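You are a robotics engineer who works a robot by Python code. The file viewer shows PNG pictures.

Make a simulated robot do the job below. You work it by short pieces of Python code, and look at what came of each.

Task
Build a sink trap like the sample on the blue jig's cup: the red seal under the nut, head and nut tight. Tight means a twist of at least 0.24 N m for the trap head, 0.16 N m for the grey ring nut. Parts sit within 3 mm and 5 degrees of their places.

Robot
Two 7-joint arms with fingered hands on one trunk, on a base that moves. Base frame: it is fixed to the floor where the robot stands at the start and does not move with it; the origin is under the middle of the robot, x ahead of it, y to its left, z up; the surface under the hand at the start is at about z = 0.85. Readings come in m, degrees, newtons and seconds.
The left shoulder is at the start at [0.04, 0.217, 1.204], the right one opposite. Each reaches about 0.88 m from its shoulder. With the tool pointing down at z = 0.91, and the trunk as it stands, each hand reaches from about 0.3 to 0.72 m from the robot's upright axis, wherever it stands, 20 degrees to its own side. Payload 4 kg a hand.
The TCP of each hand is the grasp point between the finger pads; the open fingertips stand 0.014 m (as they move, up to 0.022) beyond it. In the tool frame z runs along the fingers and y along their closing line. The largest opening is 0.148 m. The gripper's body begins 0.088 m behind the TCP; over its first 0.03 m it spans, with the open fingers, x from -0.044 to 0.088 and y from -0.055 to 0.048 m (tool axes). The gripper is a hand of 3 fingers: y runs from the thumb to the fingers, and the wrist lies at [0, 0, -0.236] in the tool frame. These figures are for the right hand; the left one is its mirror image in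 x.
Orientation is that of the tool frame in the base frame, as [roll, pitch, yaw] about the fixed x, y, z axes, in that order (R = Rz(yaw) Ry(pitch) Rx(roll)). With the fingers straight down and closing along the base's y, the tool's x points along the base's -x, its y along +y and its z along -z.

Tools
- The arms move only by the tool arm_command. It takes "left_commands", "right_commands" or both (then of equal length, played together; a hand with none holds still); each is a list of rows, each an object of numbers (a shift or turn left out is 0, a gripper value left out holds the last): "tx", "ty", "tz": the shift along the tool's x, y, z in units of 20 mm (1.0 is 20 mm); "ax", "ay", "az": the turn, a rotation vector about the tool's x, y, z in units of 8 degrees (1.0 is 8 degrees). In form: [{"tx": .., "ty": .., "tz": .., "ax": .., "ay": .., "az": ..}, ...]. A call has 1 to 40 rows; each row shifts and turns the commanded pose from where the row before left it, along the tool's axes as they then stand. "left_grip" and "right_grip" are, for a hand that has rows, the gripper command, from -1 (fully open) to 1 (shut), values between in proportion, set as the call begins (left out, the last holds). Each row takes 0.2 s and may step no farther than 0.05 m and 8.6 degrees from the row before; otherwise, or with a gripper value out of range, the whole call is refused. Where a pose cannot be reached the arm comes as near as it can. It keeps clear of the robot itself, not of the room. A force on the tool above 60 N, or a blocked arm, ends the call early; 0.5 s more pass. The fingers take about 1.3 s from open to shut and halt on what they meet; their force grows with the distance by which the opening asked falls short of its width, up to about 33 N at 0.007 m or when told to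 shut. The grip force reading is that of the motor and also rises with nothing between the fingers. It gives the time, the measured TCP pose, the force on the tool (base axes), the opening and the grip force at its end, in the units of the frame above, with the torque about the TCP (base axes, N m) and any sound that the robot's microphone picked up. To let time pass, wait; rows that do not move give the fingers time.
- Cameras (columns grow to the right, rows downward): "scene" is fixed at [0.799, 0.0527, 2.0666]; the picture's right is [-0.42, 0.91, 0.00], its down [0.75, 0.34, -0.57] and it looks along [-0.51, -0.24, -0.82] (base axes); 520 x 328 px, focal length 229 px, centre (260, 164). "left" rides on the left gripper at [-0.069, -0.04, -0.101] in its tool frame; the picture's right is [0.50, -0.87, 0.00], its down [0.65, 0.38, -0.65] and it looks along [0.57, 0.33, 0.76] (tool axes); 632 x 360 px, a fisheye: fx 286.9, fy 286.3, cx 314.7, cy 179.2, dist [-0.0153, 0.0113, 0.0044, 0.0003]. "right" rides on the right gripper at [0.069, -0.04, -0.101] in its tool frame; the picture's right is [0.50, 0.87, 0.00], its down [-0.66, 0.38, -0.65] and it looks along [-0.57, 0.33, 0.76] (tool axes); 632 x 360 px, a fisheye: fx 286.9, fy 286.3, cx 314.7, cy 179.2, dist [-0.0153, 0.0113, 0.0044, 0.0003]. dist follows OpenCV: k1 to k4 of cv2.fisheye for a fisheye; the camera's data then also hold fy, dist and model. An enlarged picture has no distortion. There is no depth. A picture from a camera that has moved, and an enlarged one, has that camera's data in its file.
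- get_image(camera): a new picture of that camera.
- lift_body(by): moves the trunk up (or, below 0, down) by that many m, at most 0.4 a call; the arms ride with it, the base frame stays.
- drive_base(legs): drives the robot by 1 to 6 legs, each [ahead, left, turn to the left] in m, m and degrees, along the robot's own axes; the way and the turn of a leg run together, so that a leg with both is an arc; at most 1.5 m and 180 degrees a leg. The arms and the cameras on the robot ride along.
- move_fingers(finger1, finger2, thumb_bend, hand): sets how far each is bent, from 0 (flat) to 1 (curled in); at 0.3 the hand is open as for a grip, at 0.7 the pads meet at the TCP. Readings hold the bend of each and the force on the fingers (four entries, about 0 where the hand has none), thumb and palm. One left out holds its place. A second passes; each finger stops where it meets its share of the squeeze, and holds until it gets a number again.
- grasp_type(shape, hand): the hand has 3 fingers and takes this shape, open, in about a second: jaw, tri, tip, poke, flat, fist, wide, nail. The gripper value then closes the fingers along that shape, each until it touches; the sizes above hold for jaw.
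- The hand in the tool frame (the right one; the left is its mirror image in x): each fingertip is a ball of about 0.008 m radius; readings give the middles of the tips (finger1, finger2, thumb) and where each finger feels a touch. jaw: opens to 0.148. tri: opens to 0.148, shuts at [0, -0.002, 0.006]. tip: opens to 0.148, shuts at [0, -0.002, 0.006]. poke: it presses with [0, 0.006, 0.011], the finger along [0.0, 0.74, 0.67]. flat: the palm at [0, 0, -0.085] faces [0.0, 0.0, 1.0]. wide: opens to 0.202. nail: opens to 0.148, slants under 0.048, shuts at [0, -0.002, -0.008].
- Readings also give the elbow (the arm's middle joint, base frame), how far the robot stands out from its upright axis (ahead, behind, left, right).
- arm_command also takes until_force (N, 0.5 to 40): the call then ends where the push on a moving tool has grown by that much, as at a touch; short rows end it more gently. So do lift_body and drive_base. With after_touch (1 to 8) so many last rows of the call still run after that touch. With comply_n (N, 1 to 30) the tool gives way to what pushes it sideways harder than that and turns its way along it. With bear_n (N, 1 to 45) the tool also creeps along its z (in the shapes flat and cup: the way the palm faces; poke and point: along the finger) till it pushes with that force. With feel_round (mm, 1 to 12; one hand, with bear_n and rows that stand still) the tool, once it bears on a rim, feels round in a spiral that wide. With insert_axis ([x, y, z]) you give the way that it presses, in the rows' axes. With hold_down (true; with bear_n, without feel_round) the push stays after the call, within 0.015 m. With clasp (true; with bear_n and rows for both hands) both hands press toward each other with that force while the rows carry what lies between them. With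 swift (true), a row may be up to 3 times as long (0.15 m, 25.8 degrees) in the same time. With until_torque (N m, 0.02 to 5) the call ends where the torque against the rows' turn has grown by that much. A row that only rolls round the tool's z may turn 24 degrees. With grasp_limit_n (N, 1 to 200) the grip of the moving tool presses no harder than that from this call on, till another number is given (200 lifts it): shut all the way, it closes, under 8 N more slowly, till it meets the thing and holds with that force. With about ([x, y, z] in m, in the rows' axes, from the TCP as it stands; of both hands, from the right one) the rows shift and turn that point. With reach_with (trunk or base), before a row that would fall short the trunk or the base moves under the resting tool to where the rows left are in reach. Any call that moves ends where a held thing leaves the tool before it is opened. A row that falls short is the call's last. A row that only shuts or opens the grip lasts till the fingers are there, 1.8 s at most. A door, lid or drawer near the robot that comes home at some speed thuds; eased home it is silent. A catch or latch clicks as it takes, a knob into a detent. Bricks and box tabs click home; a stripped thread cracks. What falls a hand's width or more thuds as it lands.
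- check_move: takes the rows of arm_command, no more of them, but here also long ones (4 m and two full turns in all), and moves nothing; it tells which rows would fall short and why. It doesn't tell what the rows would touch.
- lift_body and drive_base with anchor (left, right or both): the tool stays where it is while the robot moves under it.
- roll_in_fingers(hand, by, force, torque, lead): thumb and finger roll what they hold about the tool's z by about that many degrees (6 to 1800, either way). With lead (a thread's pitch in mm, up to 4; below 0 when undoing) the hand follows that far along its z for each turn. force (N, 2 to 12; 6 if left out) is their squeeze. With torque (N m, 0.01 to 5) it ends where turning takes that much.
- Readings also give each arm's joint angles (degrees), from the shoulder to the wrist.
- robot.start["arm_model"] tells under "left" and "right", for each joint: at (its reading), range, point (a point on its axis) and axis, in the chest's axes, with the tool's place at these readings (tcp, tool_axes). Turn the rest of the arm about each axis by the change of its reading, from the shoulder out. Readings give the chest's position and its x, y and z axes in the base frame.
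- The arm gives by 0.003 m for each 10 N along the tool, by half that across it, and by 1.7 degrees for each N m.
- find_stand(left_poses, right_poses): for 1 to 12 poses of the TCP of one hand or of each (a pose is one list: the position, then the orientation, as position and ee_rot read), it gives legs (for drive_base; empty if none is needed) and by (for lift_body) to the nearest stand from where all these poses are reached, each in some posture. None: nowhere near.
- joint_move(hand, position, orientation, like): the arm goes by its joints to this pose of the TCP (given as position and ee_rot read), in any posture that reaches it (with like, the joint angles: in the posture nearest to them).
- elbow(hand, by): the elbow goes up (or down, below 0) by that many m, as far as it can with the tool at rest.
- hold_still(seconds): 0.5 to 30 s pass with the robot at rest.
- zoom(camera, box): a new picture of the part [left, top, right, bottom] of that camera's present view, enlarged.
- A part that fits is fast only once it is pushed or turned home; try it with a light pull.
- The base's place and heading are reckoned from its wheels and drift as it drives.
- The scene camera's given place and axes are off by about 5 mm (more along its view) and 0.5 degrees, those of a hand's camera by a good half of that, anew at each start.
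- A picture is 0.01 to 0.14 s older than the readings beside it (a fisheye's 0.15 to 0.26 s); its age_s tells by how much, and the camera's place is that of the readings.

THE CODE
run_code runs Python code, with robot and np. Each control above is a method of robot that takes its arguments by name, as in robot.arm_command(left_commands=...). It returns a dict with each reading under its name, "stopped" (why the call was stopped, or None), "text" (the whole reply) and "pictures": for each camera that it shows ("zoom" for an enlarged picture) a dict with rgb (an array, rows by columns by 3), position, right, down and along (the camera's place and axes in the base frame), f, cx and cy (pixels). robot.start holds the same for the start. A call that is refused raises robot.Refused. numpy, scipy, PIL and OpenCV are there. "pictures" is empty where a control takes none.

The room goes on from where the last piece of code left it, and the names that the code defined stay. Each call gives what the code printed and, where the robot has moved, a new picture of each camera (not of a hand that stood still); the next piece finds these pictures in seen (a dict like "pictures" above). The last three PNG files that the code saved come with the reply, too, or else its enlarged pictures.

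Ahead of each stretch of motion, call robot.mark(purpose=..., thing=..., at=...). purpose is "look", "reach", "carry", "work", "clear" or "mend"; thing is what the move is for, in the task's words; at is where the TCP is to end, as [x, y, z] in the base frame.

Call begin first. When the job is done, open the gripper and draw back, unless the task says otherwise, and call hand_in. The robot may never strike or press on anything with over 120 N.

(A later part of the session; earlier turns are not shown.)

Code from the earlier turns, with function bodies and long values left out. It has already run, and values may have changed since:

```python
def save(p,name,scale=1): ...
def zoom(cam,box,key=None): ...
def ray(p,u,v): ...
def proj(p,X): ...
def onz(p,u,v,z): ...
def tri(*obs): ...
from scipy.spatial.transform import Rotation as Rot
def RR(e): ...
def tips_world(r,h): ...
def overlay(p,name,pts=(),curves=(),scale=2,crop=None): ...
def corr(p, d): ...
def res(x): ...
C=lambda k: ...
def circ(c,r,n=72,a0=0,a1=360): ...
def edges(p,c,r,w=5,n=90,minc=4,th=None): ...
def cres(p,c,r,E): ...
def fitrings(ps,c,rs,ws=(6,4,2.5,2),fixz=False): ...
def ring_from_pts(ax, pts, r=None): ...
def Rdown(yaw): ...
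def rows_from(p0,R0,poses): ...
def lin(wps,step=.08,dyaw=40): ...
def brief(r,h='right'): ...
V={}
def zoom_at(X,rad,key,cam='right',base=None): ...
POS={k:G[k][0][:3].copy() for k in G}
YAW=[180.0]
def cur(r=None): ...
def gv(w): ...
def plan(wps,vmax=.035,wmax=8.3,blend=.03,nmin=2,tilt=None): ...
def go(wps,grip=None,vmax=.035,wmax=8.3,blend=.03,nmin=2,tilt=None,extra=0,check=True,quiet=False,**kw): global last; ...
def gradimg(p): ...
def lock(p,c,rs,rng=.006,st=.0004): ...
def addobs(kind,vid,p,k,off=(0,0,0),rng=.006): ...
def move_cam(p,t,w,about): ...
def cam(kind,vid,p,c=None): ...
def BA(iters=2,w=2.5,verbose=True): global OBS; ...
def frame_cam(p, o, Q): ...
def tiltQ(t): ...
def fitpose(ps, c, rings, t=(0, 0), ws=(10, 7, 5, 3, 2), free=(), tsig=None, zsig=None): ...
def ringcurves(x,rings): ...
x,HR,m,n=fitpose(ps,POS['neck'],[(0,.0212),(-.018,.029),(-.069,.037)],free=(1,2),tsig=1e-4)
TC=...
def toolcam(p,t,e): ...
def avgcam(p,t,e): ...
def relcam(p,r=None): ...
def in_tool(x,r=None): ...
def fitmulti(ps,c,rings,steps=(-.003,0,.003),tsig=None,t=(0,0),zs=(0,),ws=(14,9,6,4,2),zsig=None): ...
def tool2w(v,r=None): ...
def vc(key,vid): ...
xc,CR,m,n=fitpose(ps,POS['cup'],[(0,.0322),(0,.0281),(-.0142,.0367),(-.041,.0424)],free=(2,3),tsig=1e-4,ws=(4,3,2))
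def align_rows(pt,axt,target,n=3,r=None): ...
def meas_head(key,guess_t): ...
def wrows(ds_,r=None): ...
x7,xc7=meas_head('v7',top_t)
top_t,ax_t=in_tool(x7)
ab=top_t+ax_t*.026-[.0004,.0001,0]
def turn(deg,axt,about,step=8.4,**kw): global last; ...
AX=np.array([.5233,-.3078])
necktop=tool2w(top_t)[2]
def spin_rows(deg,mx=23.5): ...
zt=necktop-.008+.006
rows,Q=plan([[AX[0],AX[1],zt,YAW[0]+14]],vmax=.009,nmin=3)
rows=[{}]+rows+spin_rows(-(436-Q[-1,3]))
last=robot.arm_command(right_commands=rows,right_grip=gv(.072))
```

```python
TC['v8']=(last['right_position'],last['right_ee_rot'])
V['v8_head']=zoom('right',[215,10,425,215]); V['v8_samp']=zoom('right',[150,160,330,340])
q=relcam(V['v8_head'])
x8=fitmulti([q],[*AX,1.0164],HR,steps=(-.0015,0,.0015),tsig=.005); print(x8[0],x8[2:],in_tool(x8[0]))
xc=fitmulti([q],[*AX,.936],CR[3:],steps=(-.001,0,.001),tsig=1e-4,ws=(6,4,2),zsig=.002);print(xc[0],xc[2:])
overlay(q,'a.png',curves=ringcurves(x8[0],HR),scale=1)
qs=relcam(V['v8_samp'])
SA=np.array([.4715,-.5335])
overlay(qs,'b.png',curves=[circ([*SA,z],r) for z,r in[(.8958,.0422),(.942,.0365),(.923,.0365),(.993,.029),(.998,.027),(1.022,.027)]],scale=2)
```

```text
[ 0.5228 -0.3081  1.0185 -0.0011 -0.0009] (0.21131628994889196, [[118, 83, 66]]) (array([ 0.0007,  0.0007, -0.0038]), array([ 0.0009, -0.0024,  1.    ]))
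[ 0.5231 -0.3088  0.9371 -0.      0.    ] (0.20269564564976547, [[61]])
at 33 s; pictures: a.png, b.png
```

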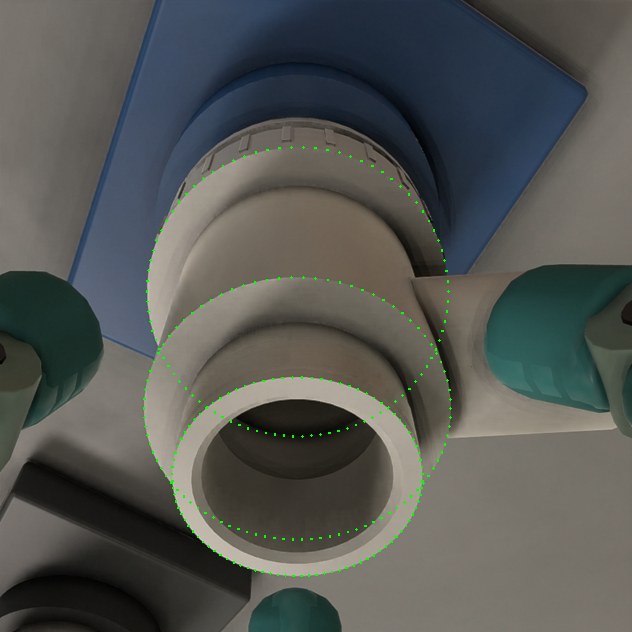

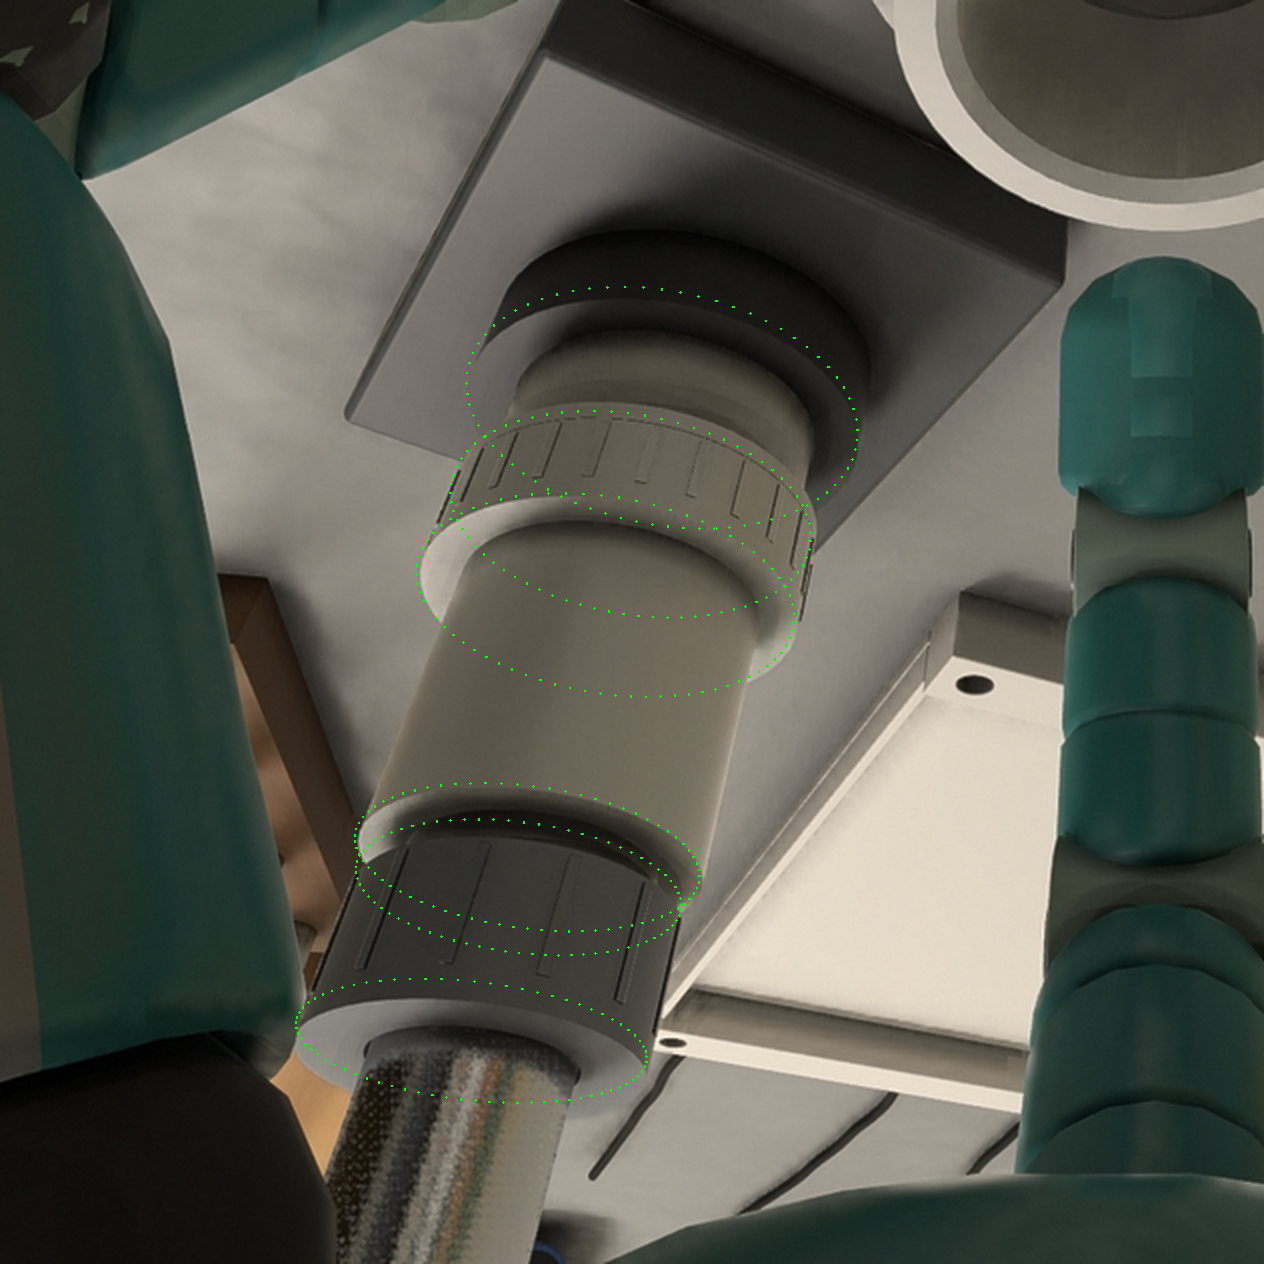

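```python
last=robot.arm_command(right_commands=[{}],right_grip=1.0,grasp_limit_n=18); brief(last)
def circum(P):
    P=np.array(P)[:,:2]; A=2*(P[1:]-P[0]); b=(P[1:]**2).sum(1)-(P[0]**2).sum(); c=np.linalg.solve(A,b); return c,np.linalg.norm(P[0]-c)
print(circum(last['right_fingertips']),circum(last['right_touch']) if 'right_touch' in last and len(last['right_touch'])==3 else None)
```

```text
t 35.9 stopped None
  position [0.5233, -0.3084, 1.0129]
  ee_rot [179.9, 0.0, 76.0]
  force [0.6, -2.7, -1.3]
  ft_torque [0.02, 0.02, 0.04]
  grip_width 0.038
  gripper_force 13.1
  bend [0.6, 0.6, 0.6]
  finger forces [10.9, 11.9, 0.1, 0.1, 10.5, 0.0]
  fingertips [[0.0228, 0.0142, 0.0068], [-0.0227, 0.0137, 0.0056], [0.0004, -0.026, 0.0057]]
  joint angles [112.4, 70.7, -109.5, 109.6, -117.5, 108.0, -163.1]
  + left_mean force [-0.02, -0.01, 0.02]
  + right_mean force [0.4, -0.42, 0.04]
  + right_touch [[0.019, 0.0113, 0.006], [-0.0182, 0.0096, 0.0058], [0.0009, -0.0204, 0.0042]]
  + right joints allow a turn about the tool's z of [360.0, -10.0]
(array([0.0002, 0.0005]), np.float64(0.026453945563981965)) (array([0.0008, 0.0006]), np.float64(0.021047114264035556))
at 36 s; pictures: scene, right
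```

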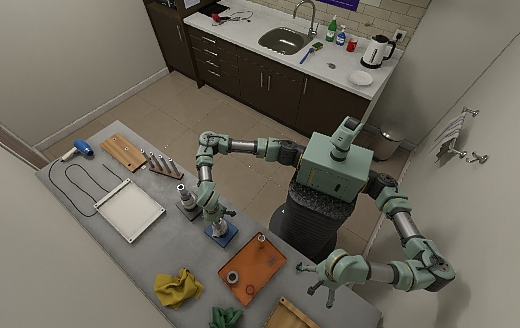

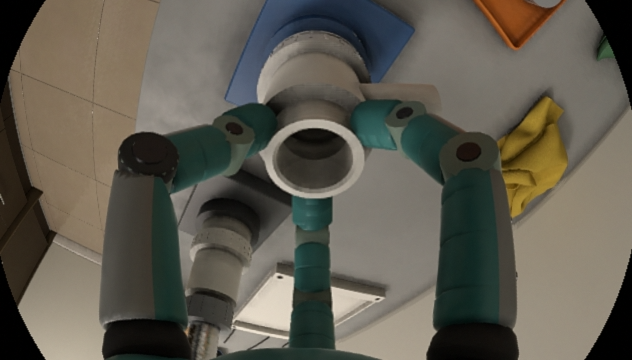

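```python
def roll(deg,step=14,**kw):
    global last
    n=int(np.ceil(abs(deg)/step)); rows=[dict(az=float(deg/n/8))]*n
    _,_,y0=cur()
    last=robot.arm_command(right_commands=rows,**kw)
    R=RR(last['right_ee_rot']); y=np.degrees(np.arctan2(R[1,0],R[0,0]))
    d=(y0-y+15)%360-15 if deg>0 else -((y-y0+15)%360-15)
    YAW[0]=y0-d; brief(last); print('turned',d,'yaw',YAW[0]); return last
roll(330,bear_n=3,until_torque=0.15);
```

```text
t 41.4 stopped None
  position [0.5223, -0.3086, 1.01]
  ee_rot [179.7, 0.2, 105.8]
  force [2.4, -3.4, 2.8]
  ft_torque [-0.04, 0.01, 0.05]
  grip_width 0.0386
  gripper_force 18.3
  bend [0.6, 0.61, 0.6]
  finger forces [17.5, 18.0, 0.1, 0.0, 15.7, 0.1]
  fingertips [[0.0225, 0.013, 0.0055], [-0.0231, 0.012, 0.0057], [0.0004, -0.026, 0.0057]]
  joint angles [75.9, 70.0, -63.6, 109.9, -138.0, 130.4, 155.4]
  + right_touch [[0.019, 0.0099, 0.0055], [-0.0194, 0.0096, 0.0057], [0.0014, -0.022, 0.0047]]
  + right joints allow a turn about the tool's z of [30.0, -340.0]
turned 330.20000000000005 yaw 105.79999999999995
at 41 s; pictures: scene, right
```

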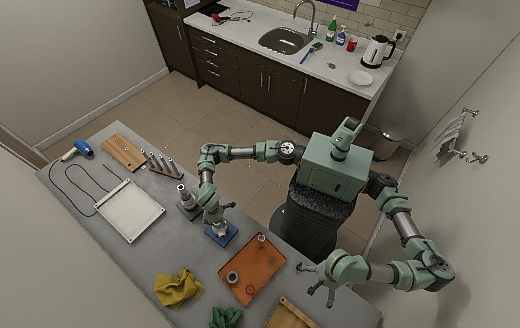

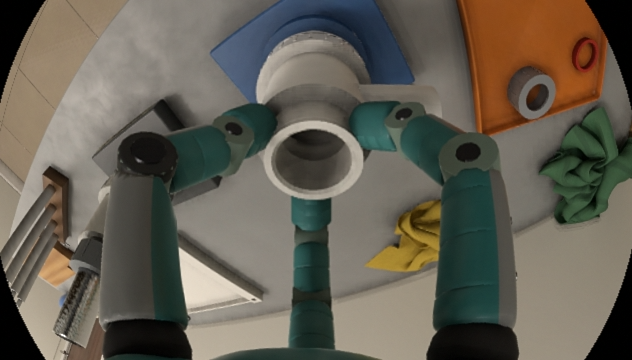

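```python
def rewind(to,w):
    global last
    _,_,y=cur(); rows=[{}]+spin_rows(-(to-y))
    last=robot.arm_command(right_commands=rows,right_grip=gv(w)); YAW[0]=to; brief(last)
def meas_head2(key,zg):
    TC[key]=(last['right_position'],last['right_ee_rot'])
    V[key+'_head']=zoom('right',[215,10,425,215]); q=relcam(V[key+'_head'])
    x=fitmulti([q],tool2w([0.0005,0.0005,zg]),HR,steps=(-.0015,0,.0015),tsig=.005); print('head',x[0],x[2:],in_tool(x[0]))
    xc=fitmulti([q],[*x[0][:2],.936],CR[3:],steps=(-.001,0,.001),tsig=1e-4,ws=(6,4,2),zsig=.002);print('cup',xc[0],xc[2:],'neck top over cup top',x[0][2]-xc[0][2])
    overlay(q,'a.png',curves=ringcurves(x[0],HR)+ringcurves(xc[0],CR[3:]),scale=1); return x[0],xc[0]
rewind(436,.060)
x9,xc9=meas_head2('v9',-.004)
```

```text
t 47.2 stopped None
  position [0.5223, -0.3078, 1.0089]
  ee_rot [-179.9, -0.1, 76.2]
  force [-0.2, 0.2, 0.1]
  ft_torque [-0.02, -0.04, -0.04]
  grip_width 0.0608
  gripper_force 0.0
  bend [0.54, 0.54, 0.53]
  finger forces [0.0, 0.0, 0.1, 0.0, 0.0, 0.0]
  fingertips [[0.0327, 0.0193, 0.0059], [-0.0329, 0.0191, 0.0063], [-0.0002, -0.0378, 0.0045]]
  joint angles [104.4, 71.3, -101.1, 109.8, -120.7, 110.4, -164.0]
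  + right joints allow a turn about the tool's z of [360.0, -10.0]
head [ 0.5233 -0.3084  1.0137  0.0005  0.0006] (0.21639516147601967, [[120, 77, 64]]) (array([-0.0003,  0.0011, -0.0048]), array([-0.0014,  0.0011,  1.    ]))
cup [ 0.5234 -0.3087  0.936  -0.     -0.    ] (0.1817639304109979, [[56]]) neck top over cup top 0.07774390486367644
at 47 s; pictures: scene, right, a.png
```

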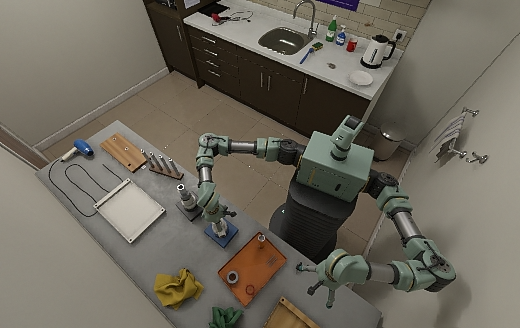

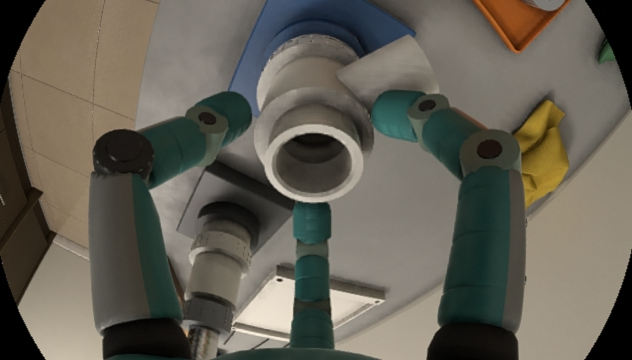

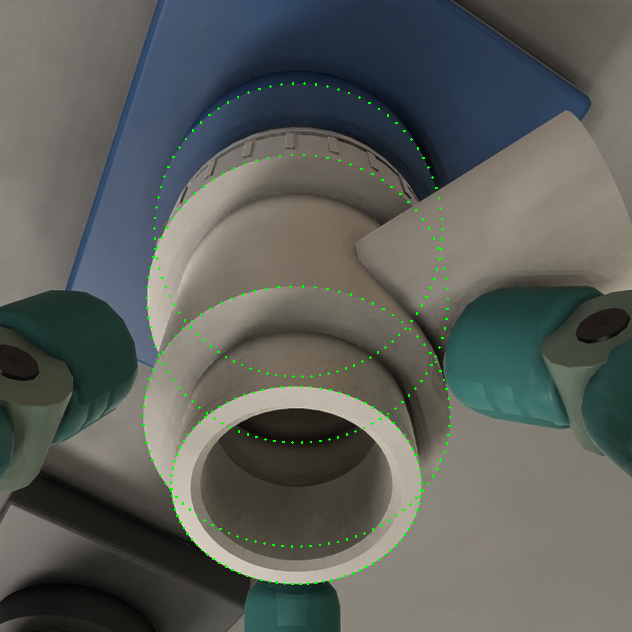

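```python
last=robot.arm_command(right_commands=[{}],right_grip=1.0,grasp_limit_n=24); print(last['right_finger forces'],last['right_mean force'],last['right_ft_torque'])
roll(320,step=8,bear_n=3,until_torque=0.15);
```

```text
[21.9, 21.5, 0.0, 0.0, 21.7, 0.1] [0.09, 0.21, -0.15] [-0.02, -0.01, -0.08]
t 57.5 stopped None
  position [0.5215, -0.3078, 1.007]
  ee_rot [-180.0, 0.1, 116.0]
  force [-3.4, -3.3, 1.9]
  ft_torque [0.03, 0.02, 0.07]
  grip_width 0.0362
  gripper_force 24.0
  bend [0.61, 0.6, 0.61]
  finger forces [25.3, 24.8, 0.0, 0.0, 21.6, 0.0]
  fingertips [[0.0218, 0.0128, 0.0056], [-0.024, 0.0139, 0.0052], [-0.0001, -0.0229, 0.0043]]
  joint angles [68.2, 68.8, -55.2, 109.9, -142.7, 134.3, 142.2]
  + right_touch [[0.019, 0.0117, 0.0066], [-0.0193, 0.0121, 0.0051], [-0.001, -0.0183, 0.0049]]
  + right joints allow a turn about the tool's z of [40.0, -330.0]
turned 319.9 yaw 116.0
at 58 s; pictures: scene, right
```

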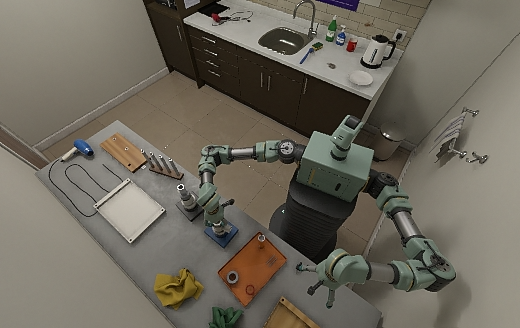

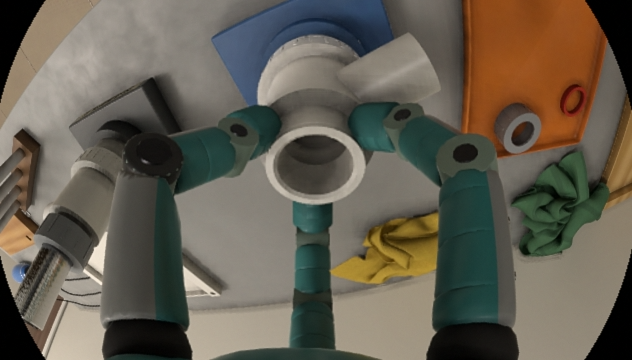

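```python
x10,xc10=meas_head2('v10',-.005)
V['v10_samp']=zoom('right',[10,70,190,330]); V['v10_z']=zoom('right',[250,0,380,100])
qs=relcam(V['v10_samp'])
overlay(qs,'b.png',curves=[circ([*SA,z],r) for z,r in[(.8958,.0422),(.942,.0365),(.923,.0365),(.993,.029),(.998,.027),(1.022,.027)]],scale=1)
save(V['v10_z'],'c.png')
```

```text
head [ 0.5231 -0.3072  1.0129 -0.0011  0.002 ] (0.025723763136077438, [[120, 51, 52]]) (array([-0.0002,  0.0017, -0.0059]), array([ 0.0017, -0.0022,  1.    ]))
cup [ 0.5232 -0.3073  0.939  -0.     -0.    ] (0.31796963409939843, [[68]]) neck top over cup top 0.07384844053500261
at 58 s; pictures: a.png, b.png, c.png
```

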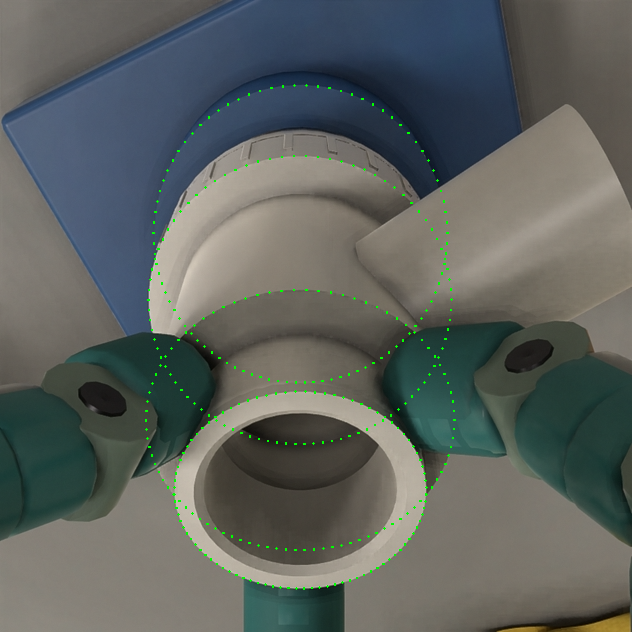

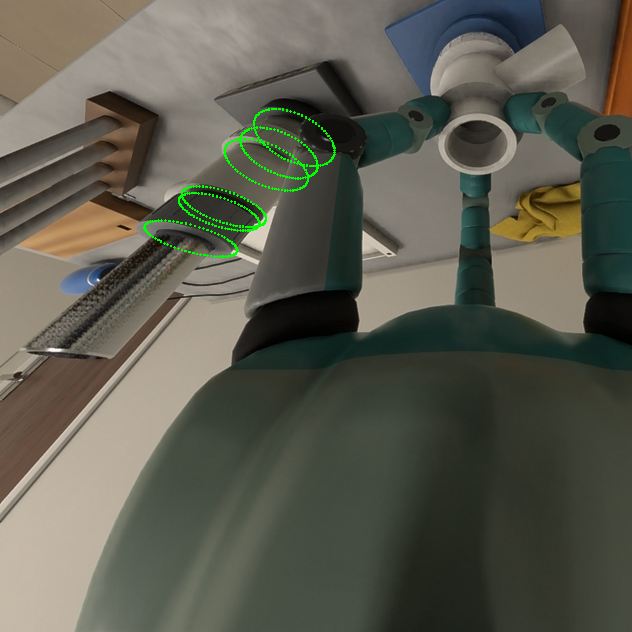

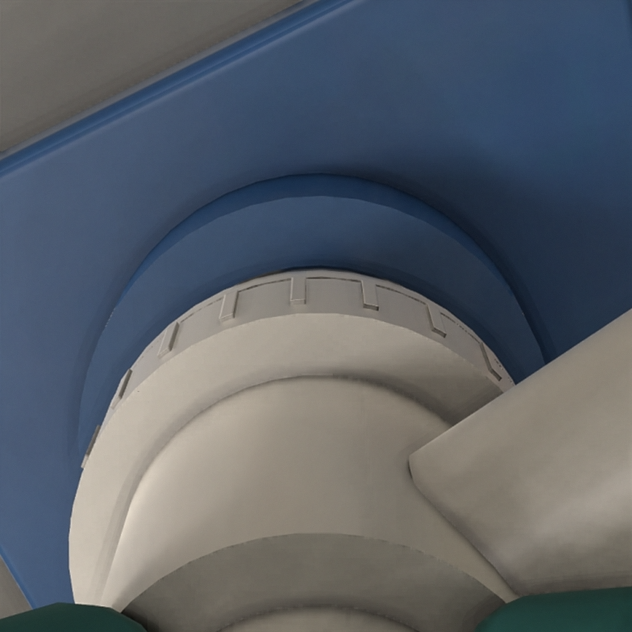

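```python
roll(28,step=3,bear_n=3,until_torque=0.25);
```

```text
t 60.0 stopped None
  position [0.5213, -0.3085, 1.0052]
  ee_rot [-179.9, -0.2, 88.3]
  force [-3.2, -1.9, 2.0]
  ft_torque [-0.03, -0.04, 0.05]
  grip_width 0.0364
  gripper_force 24.4
  bend [0.61, 0.6, 0.61]
  finger forces [25.9, 25.1, 0.0, 0.0, 21.3, 0.0]
  fingertips [[0.0224, 0.0145, 0.0057], [-0.024, 0.0139, 0.0052], [-0.0001, -0.0229, 0.0043]]
  joint angles [64.2, 67.7, -49.9, 109.8, -146.5, 138.3, 166.9]
  + right_touch [[0.018, 0.0128, 0.0064], [-0.0194, 0.012, 0.0047], [-0.0002, -0.0194, 0.0053]]
  + right joints allow a turn about the tool's z of [20.0, -360.0]
turned 27.700000000000017 yaw 88.3
at 60 s; pictures: scene, right
```

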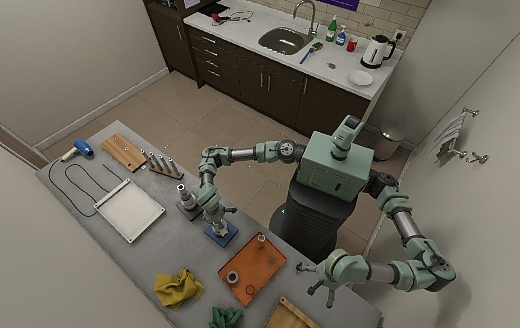

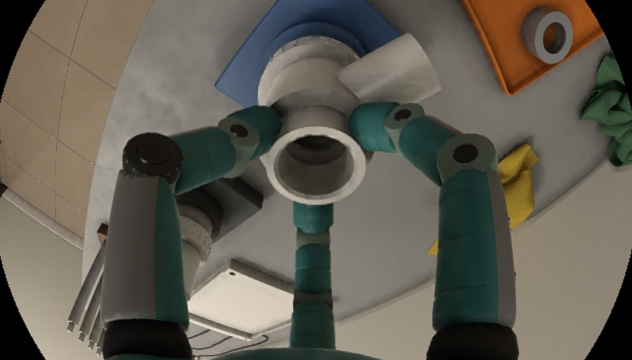

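```python
rows=[{}]+[dict(tz=-.11,az=-.9)]+spin_rows(-(350-88.3-7.2))
last=robot.arm_command(right_commands=rows,right_grip=gv(.058)); YAW[0]=350; brief(last)
x11,xc11=meas_head2('v11',-.004)
```

```text
t 64.4 stopped None
  position [0.522, -0.3065, 1.0067]
  ee_rot [-179.9, 0.0, -10.3]
  force [-0.4, -0.3, -0.8]
  ft_torque [0.05, -0.01, -0.03]
  grip_width 0.059
  gripper_force 0.0
  bend [0.54, 0.54, 0.54]
  finger forces [0.0, 0.1, 0.1, 0.0, 0.1, 0.1]
  fingertips [[0.0321, 0.0188, 0.0063], [-0.0333, 0.0194, 0.0061], [-0.0004, -0.037, 0.0067]]
  joint angles [93.8, 71.6, -88.1, 109.9, -125.8, 116.0, -80.2]
  + right joints allow a turn about the tool's z of [280.0, -90.0]
head [ 0.5235 -0.3075  1.011  -0.0006 -0.0011] (0.12548898581438198, [[120, 74, 65]]) (array([ 0.0017,  0.0007, -0.0043]), array([0.0012, 0.0022, 1.    ]))
cup [ 0.5232 -0.3077  0.9358  0.      0.    ] (0.15188682464271375, [[52]]) neck top over cup top 0.07522315589864348
at 64 s; pictures: scene, right, a.png
```

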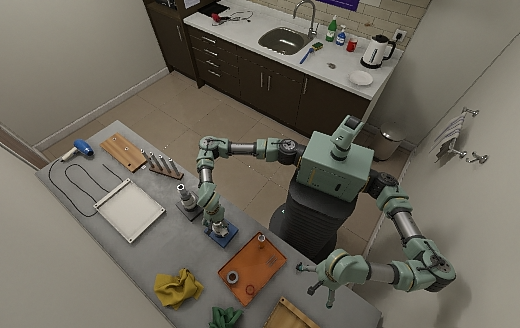

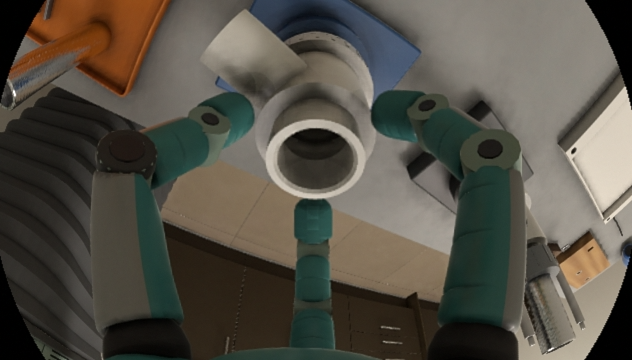

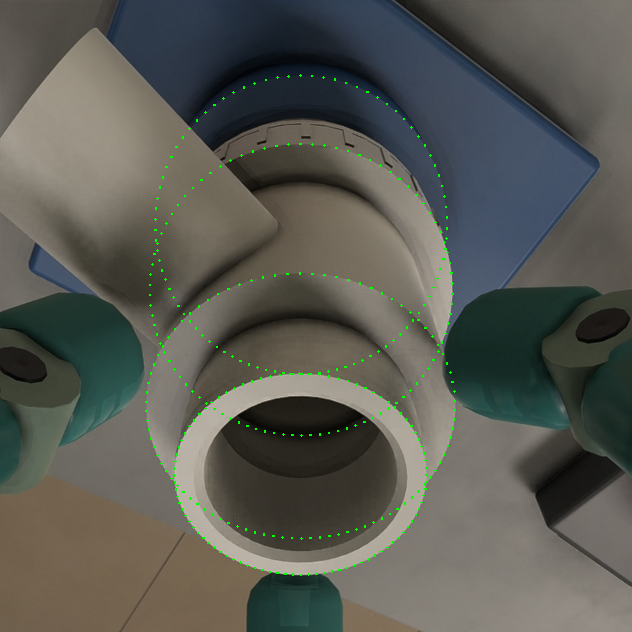

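```python
last=robot.arm_command(right_commands=[dict(tx=.07,ty=.03)]+[{}]*4,right_grip=1.0,grasp_limit_n=24); print(last['right_finger forces'],last['right_mean force'],last['right_ft_torque'])
roll(240,step=6,bear_n=3,until_torque=0.15);
```

```text
[15.9, 15.1, 0.0, 0.0, 15.8, 0.0] [0.08, -0.22, 0.04] [-0.01, -0.03, -0.01]
t 68.8 stopped stopped in row 11 (right hand): the torque grew by the amount asked; the commanded pose is now the measured one
  position [0.5238, -0.3073, 1.0046]
  ee_rot [-179.4, 0.1, -67.3]
  force [-0.2, 1.0, 2.8]
  ft_torque [-0.01, -0.04, 0.07]
  grip_width 0.0385
  gripper_force 24.2
  bend [0.6, 0.61, 0.6]
  finger forces [23.0, 21.8, 0.0, 0.0, 24.0, 0.1]
  fingertips [[0.0228, 0.013, 0.0049], [-0.0209, 0.0127, 0.0051], [-0.0002, -0.0254, 0.0047]]
  joint angles [87.2, 71.6, -80.2, 109.9, -128.9, 118.8, -24.8]
  + right_touch [[0.0189, 0.0097, 0.0042], [-0.017, 0.0111, 0.0045], [0.001, -0.0205, 0.0053]]
  + right joints allow a turn about the tool's z of [220.0, -150.0]
  + stopped in row 11 (right hand) the torque grew by the amount asked; the commanded pose is now the measured one
turned 56.900000000000034 yaw 292.7
at 69 s; pictures: scene, right
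```

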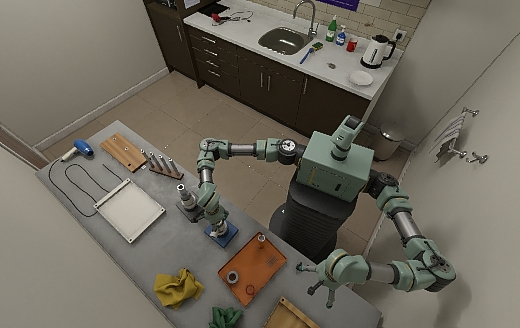

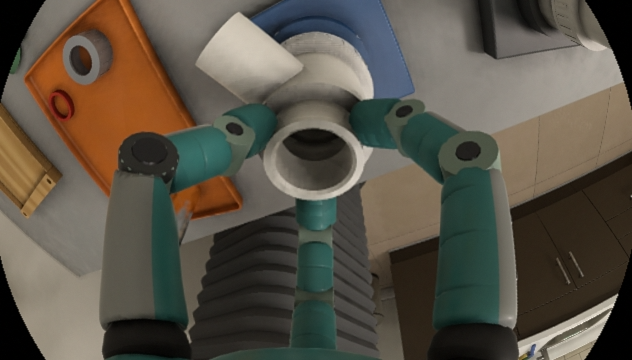

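```python
def tighten(target,stepdeg=3,maxdeg=45,cap=0.45):
    global last
    tot=0; t0=last['right_ft_torque'][2]
    while tot<maxdeg:
        last=robot.arm_command(right_commands=[dict(az=stepdeg/2/8)]*2,until_torque=cap); tot+=stepdeg
        print(tot,last['right_ee_rot'],last['right_ft_torque'],last['right_force'],last['stopped'],[ (k,last[k]) for k in last if 'sound' in k or 'hear' in k])
        if last['stopped'] or last['right_ft_torque'][2]>=target: break
    YAW[0]=cur()[2]
last=robot.arm_command(right_commands=[dict(az=1.5/8)]*30,until_torque=0.27); brief(last)
```

```text
t 71.8 stopped stopped in row 8 (right hand): the torque grew by the amount asked; the commanded pose is now the measured one
  position [0.5237, -0.3073, 1.0047]
  ee_rot [-179.6, 0.0, -76.2]
  force [-0.6, 0.4, -0.1]
  ft_torque [-0.05, -0.02, 0.32]
  grip_width 0.0386
  gripper_force 23.6
  bend [0.6, 0.61, 0.6]
  finger forces [21.8, 20.8, 0.0, 0.1, 25.1, 0.0]
  fingertips [[0.0228, 0.013, 0.0049], [-0.0209, 0.0127, 0.0051], [0.0002, -0.026, 0.0055]]
  joint angles [86.3, 71.5, -79.1, 110.0, -129.5, 119.7, -16.3]
  + right_touch [[0.0189, 0.0096, 0.0055], [-0.0167, 0.0115, 0.0046], [0.0008, -0.0212, 0.0038]]
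  + right joints allow a turn about the tool's z of [210.0, -160.0]
  + stopped in row 8 (right hand) the torque grew by the amount asked; the commanded pose is now the measured one
at 72 s; pictures: scene, right
```

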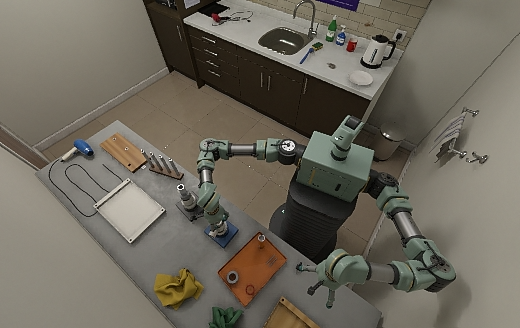

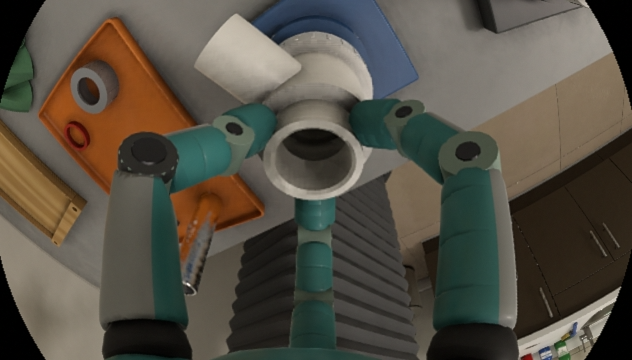

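```python
last=robot.arm_command(right_commands=[dict(az=1/8)]*2+[{}]*2); brief(last); YAW[0]=cur()[2]
print([robot.get_image(camera='scene').get('right_ft_torque') for i in range(2)])
```

```text
t 72.7 stopped None
  position [0.524, -0.3073, 1.0047]
  ee_rot [-179.7, 0.1, -77.5]
  force [-0.1, 1.2, -0.3]
  ft_torque [-0.01, 0.0, 0.42]
  grip_width 0.0385
  gripper_force 24.0
  bend [0.6, 0.61, 0.6]
  finger forces [22.0, 21.6, 0.0, 0.0, 24.2, 0.0]
  fingertips [[0.0228, 0.013, 0.0049], [-0.0209, 0.0127, 0.0051], [-0.0002, -0.0245, 0.0052]]
  joint angles [86.2, 71.3, -78.9, 109.8, -129.6, 119.8, -14.9]
  + left_mean force [0.03, -0.01, 0.33]
  + right_mean force [-0.58, 1.42, -0.47]
  + right_touch [[0.0188, 0.0106, 0.0052], [-0.0175, 0.011, 0.0049], [0.0009, -0.0202, 0.0046]]
  + right joints allow a turn about the tool's z of [210.0, -160.0]
[None, None]
at 73 s; pictures: scene
```

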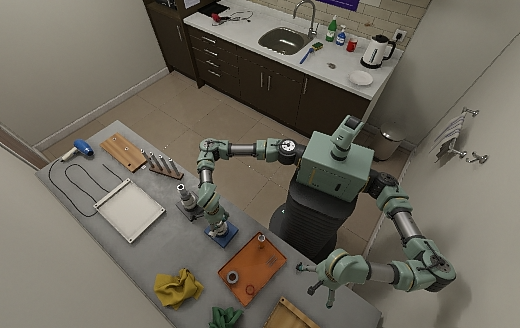

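```python
robot.mark(purpose='clear',thing='trap head',at=[0.524,-0.307,1.05])
last=robot.arm_command(right_commands=[{}],right_grip=gv(.07))
x12,xc12=meas_head2('v12',-.005)
t=POS['tube']; p,_,y=cur()
robot.mark(purpose='reach',thing='tube',at=[float(t[0]),float(t[1]),0.948])
go([[p[0],p[1],1.06,y],[t[0],t[1],1.06,300],[t[0],t[1],0.948,300]],blend=.025)
```

```text
head [ 0.5238 -0.3093  1.011  -0.0035  0.0011] (0.18017276654526038, [[117, 86, 59]]) (array([ 0.001 , -0.0001, -0.0056]), array([0.0033, 0.0052, 1.    ]))
cup [ 0.5235 -0.3094  0.9368  0.      0.    ] (0.22498031532639112, [[54]]) neck top over cup top 0.07413933581007981
t 78.1 stopped None
  position [0.5003, -0.0844, 0.9461]
  ee_rot [-179.8, -0.1, -59.9]
  force [0.2, 0.1, 0.4]
  ft_torque [0.03, 0.0, -0.02]
  grip_width 0.0705
  gripper_force 0.0
  bend [0.51, 0.51, 0.51]
  finger forces [0.0, 0.0, 0.0, 0.1, 0.0, 0.0]
  fingertips [[0.0368, 0.0218, 0.0065], [-0.0373, 0.0223, 0.0062], [-0.0009, -0.0435, 0.0054]]
  joint angles [78.5, 44.2, -78.9, 125.4, -136.4, 120.0, 8.8]
  + right joints allow a turn about the tool's z of [180.0, -200.0]
at 78 s; pictures: scene, right, a.png
```

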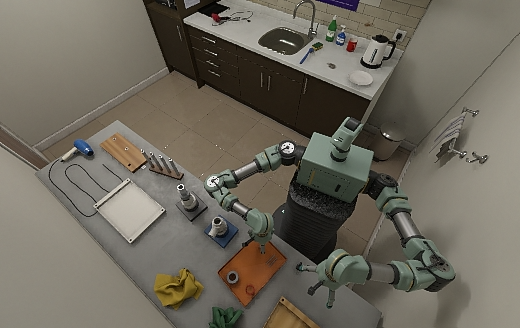

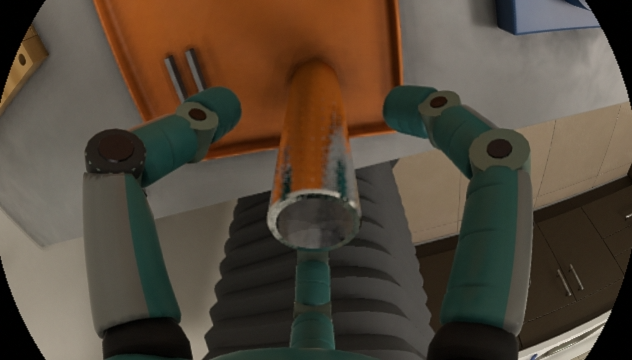

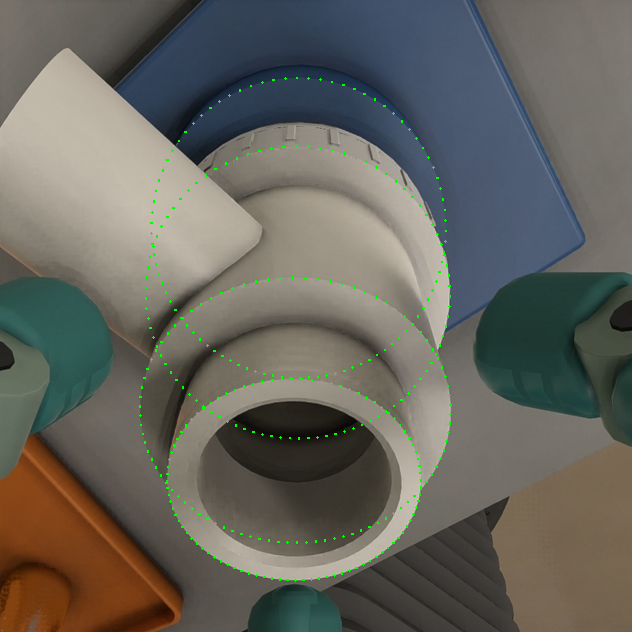

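```python
last=robot.arm_command(right_commands=[{}],right_grip=1.0,grasp_limit_n=14); brief(last)
print(circum(last['right_fingertips']))
V['v13_tube']=zoom('right',[215,45,425,260])
q=relcam(V['v13_tube'])
TR=[(0,.0152),(0,.013),(-.0008,.016),(-.1292,.016)]
x13=fitmulti([q],tool2w([0,0,-.039]),TR,steps=(-.001,0,.001),zs=(-.001,.001),tsig=.01,ws=(8,5,3,2)); print(x13[0],x13[2:],in_tool(x13[0]))
overlay(q,'a.png',curves=ringcurves(x13[0],TR),scale=2)
```

```text
t 80.7 stopped None
  position [0.5003, -0.0845, 0.9459]
  ee_rot [-179.8, -0.1, -59.9]
  force [0.3, 0.6, 0.2]
  ft_torque [0.0, 0.02, -0.03]
  grip_width 0.0295
  gripper_force 14.0
  bend [0.64, 0.63, 0.62]
  finger forces [11.6, 11.8, 0.1, 0.1, 11.6, 0.0]
  fingertips [[0.0175, 0.0107, 0.0057], [-0.018, 0.0106, 0.0055], [-0.0001, -0.0218, 0.0049]]
  joint angles [78.5, 44.2, -78.9, 125.4, -136.4, 120.0, 8.8]
  + left_mean force [0.01, -0.06, 0.02]
  + right_mean force [-0.04, -0.29, -0.03]
  + right_touch [[0.0117, 0.007, 0.0048], [-0.0141, 0.0086, 0.0049], [-0.0009, -0.0171, 0.0046]]
  + right joints allow a turn about the tool's z of [180.0, -200.0]
(array([-0.0002, -0.0007]), np.float64(0.021079753971872756))
[ 0.5014 -0.0827  0.9855 -0.0189  0.0119] (0.30564587263068016, [[111, 111, 115, 64]]) (array([-0.0009, -0.0019, -0.0396]), array([0.0086, 0.0232, 0.9997]))
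at 81 s; pictures: scene, right, a.png
```

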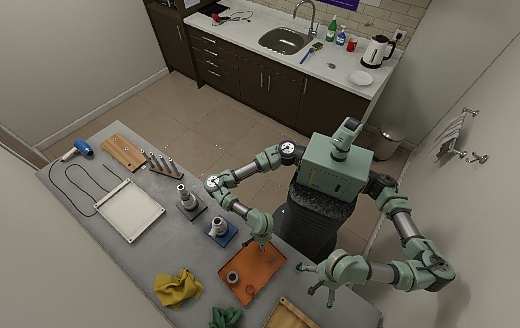

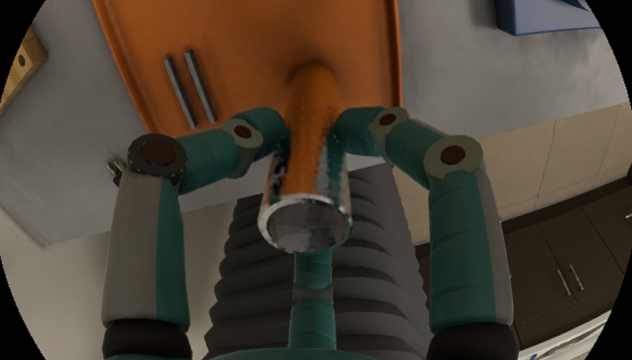

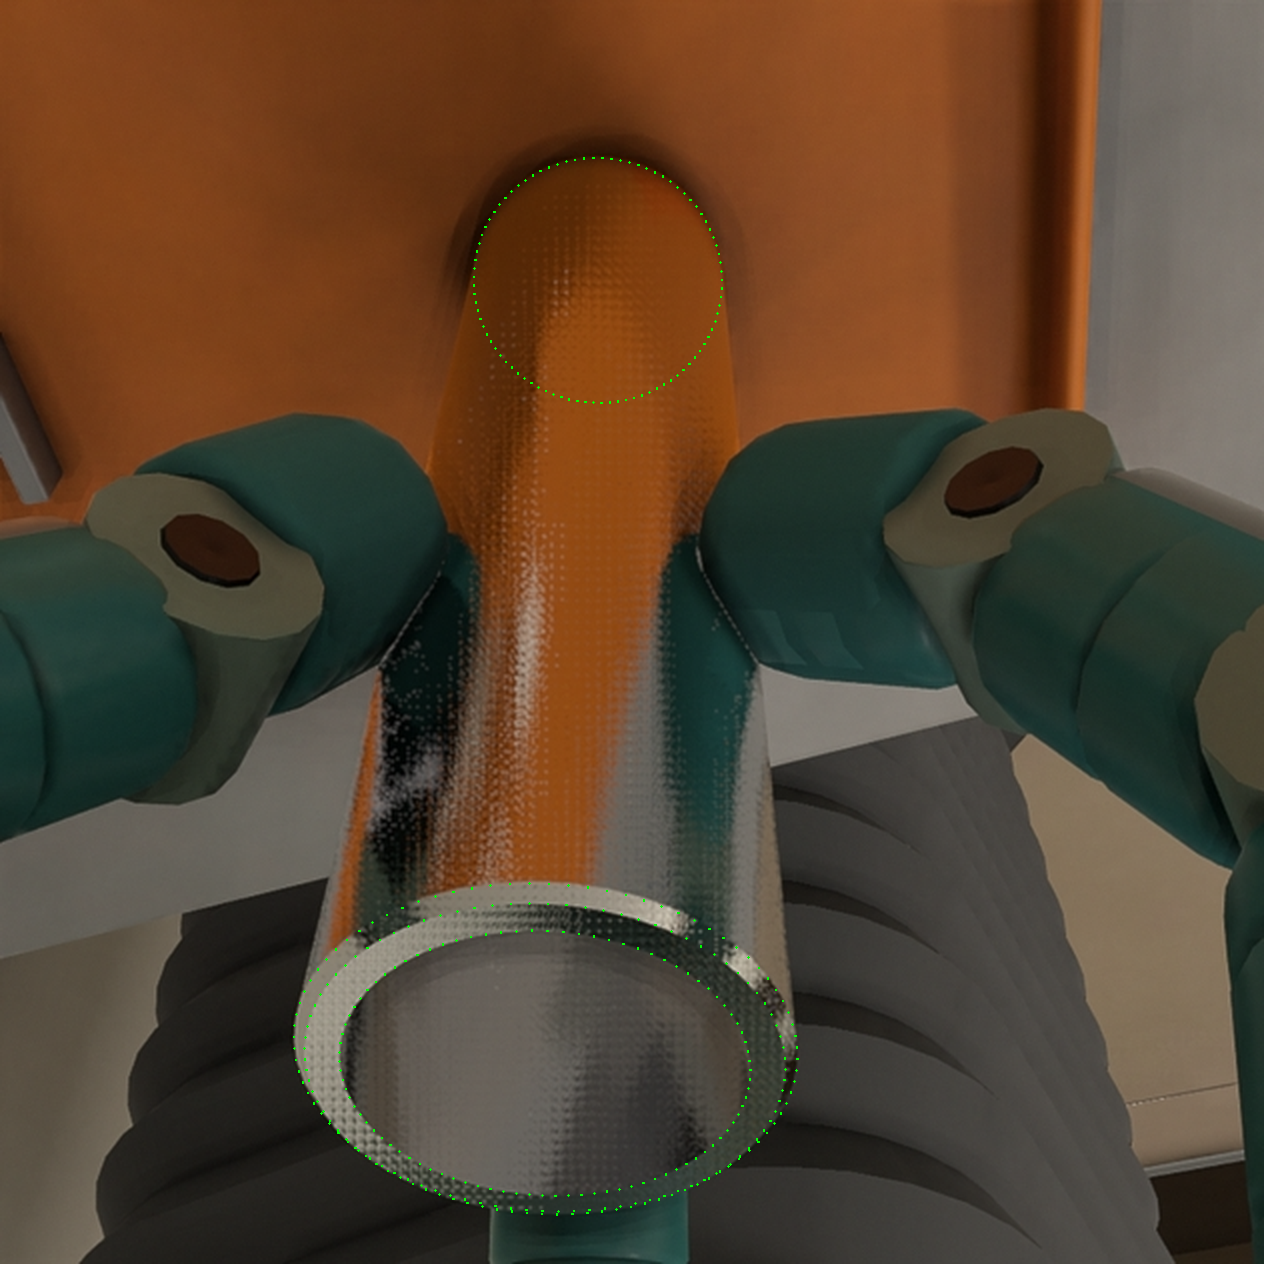

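```python
ttop,tax=in_tool(x13[0]); tbot=ttop+tax*.13
AX=np.array([.5234,-.3084]); NT=1.011
tilt=Rot.from_rotvec(np.cross(tax,[0,0,1.])).as_matrix()
tcp=np.r_[AX,NT+.018]-Rdown(310)@tilt@tbot; print(tcp)
p,_,y=cur()
robot.mark(purpose='carry',thing='tube',at=[float(tcp[0]),float(tcp[1]),1.047])
go([[p[0],p[1],1.03,y],[.508,-.17,1.128,305],[*tcp,310]],tilt=tilt,blend=.035)
def meas_tube(key):
    V[key+'_tube']=zoom('right',[215,45,425,260]); V[key+'_low']=zoom('right',[255,10,375,130])
    q=relcam(V[key+'_tube']); ql=relcam(V[key+'_low'])
    a=RR(last['right_ee_rot'])@tax
    x=fitmulti([q,ql],tool2w(ttop),TR,t=(a[1],-a[0]),steps=(-.001,0,.001),tsig=.01,ws=(8,5,3,2)); ax=tiltQ(x[0][3:5])@[0,0,-1]
    print('tube',x[0],x[2:],in_tool(x[0]),'bottom',x[0][:3]+ax*.13)
    xh=fitmulti([ql],[*AX,NT],HR,steps=(-.0012,0,.0012),zs=(-.001,.001),tsig=1e-4,ws=(8,5,3,2),zsig=.001); print('head',xh[0],xh[2:])
    overlay(q,'a.png',curves=ringcurves(x[0],TR),scale=1); overlay(ql,'b.png',curves=ringcurves(x[0],TR[3:])+ringcurves(xh[0],HR),scale=2)
    return x[0],xh[0]
x14,xh14=meas_tube('v14')
```

```text
[ 0.523  -0.3095  1.1194]
t 83.7 stopped None
  position [0.5218, -0.3087, 1.1195]
  ee_rot [-178.5, 0.5, -50.2]
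  force [0.6, 0.2, 0.2]
  ft_torque [0.02, 0.04, -0.01]
  grip_width 0.029
  gripper_force 14.2
  bend [0.64, 0.63, 0.62]
  finger forces [11.1, 12.2, 0.0, 0.1, 12.6, 0.0]
  fingertips [[0.0175, 0.0107, 0.0057], [-0.0191, 0.0095, 0.0051], [-0.0001, -0.0218, 0.0049]]
  joint angles [112.3, 68.9, -90.0, 103.9, -127.1, 135.4, -53.5]
  + right_touch [[0.0129, 0.0068, 0.0043], [-0.0156, 0.0068, 0.0042], [-0.0014, -0.0165, 0.0047]]
  + right joints allow a turn about the tool's z of [240.0, -120.0]
tube [ 0.5223 -0.3071  1.1591 -0.0055 -0.0064] (0.24797013940647997, [[116, 110, 107, 67], [0, 0, 0, 73]]) (array([-0.0013, -0.0025, -0.0395]), array([0.017 , 0.0247, 0.9995])) bottom [ 0.5232 -0.3078  1.0291]
head [ 0.5249 -0.3091  1.0112 -0.     -0.    ] (0.2567043134495882, [[86, 93, 65]])
at 84 s; pictures: scene, right, a.png, b.png
```

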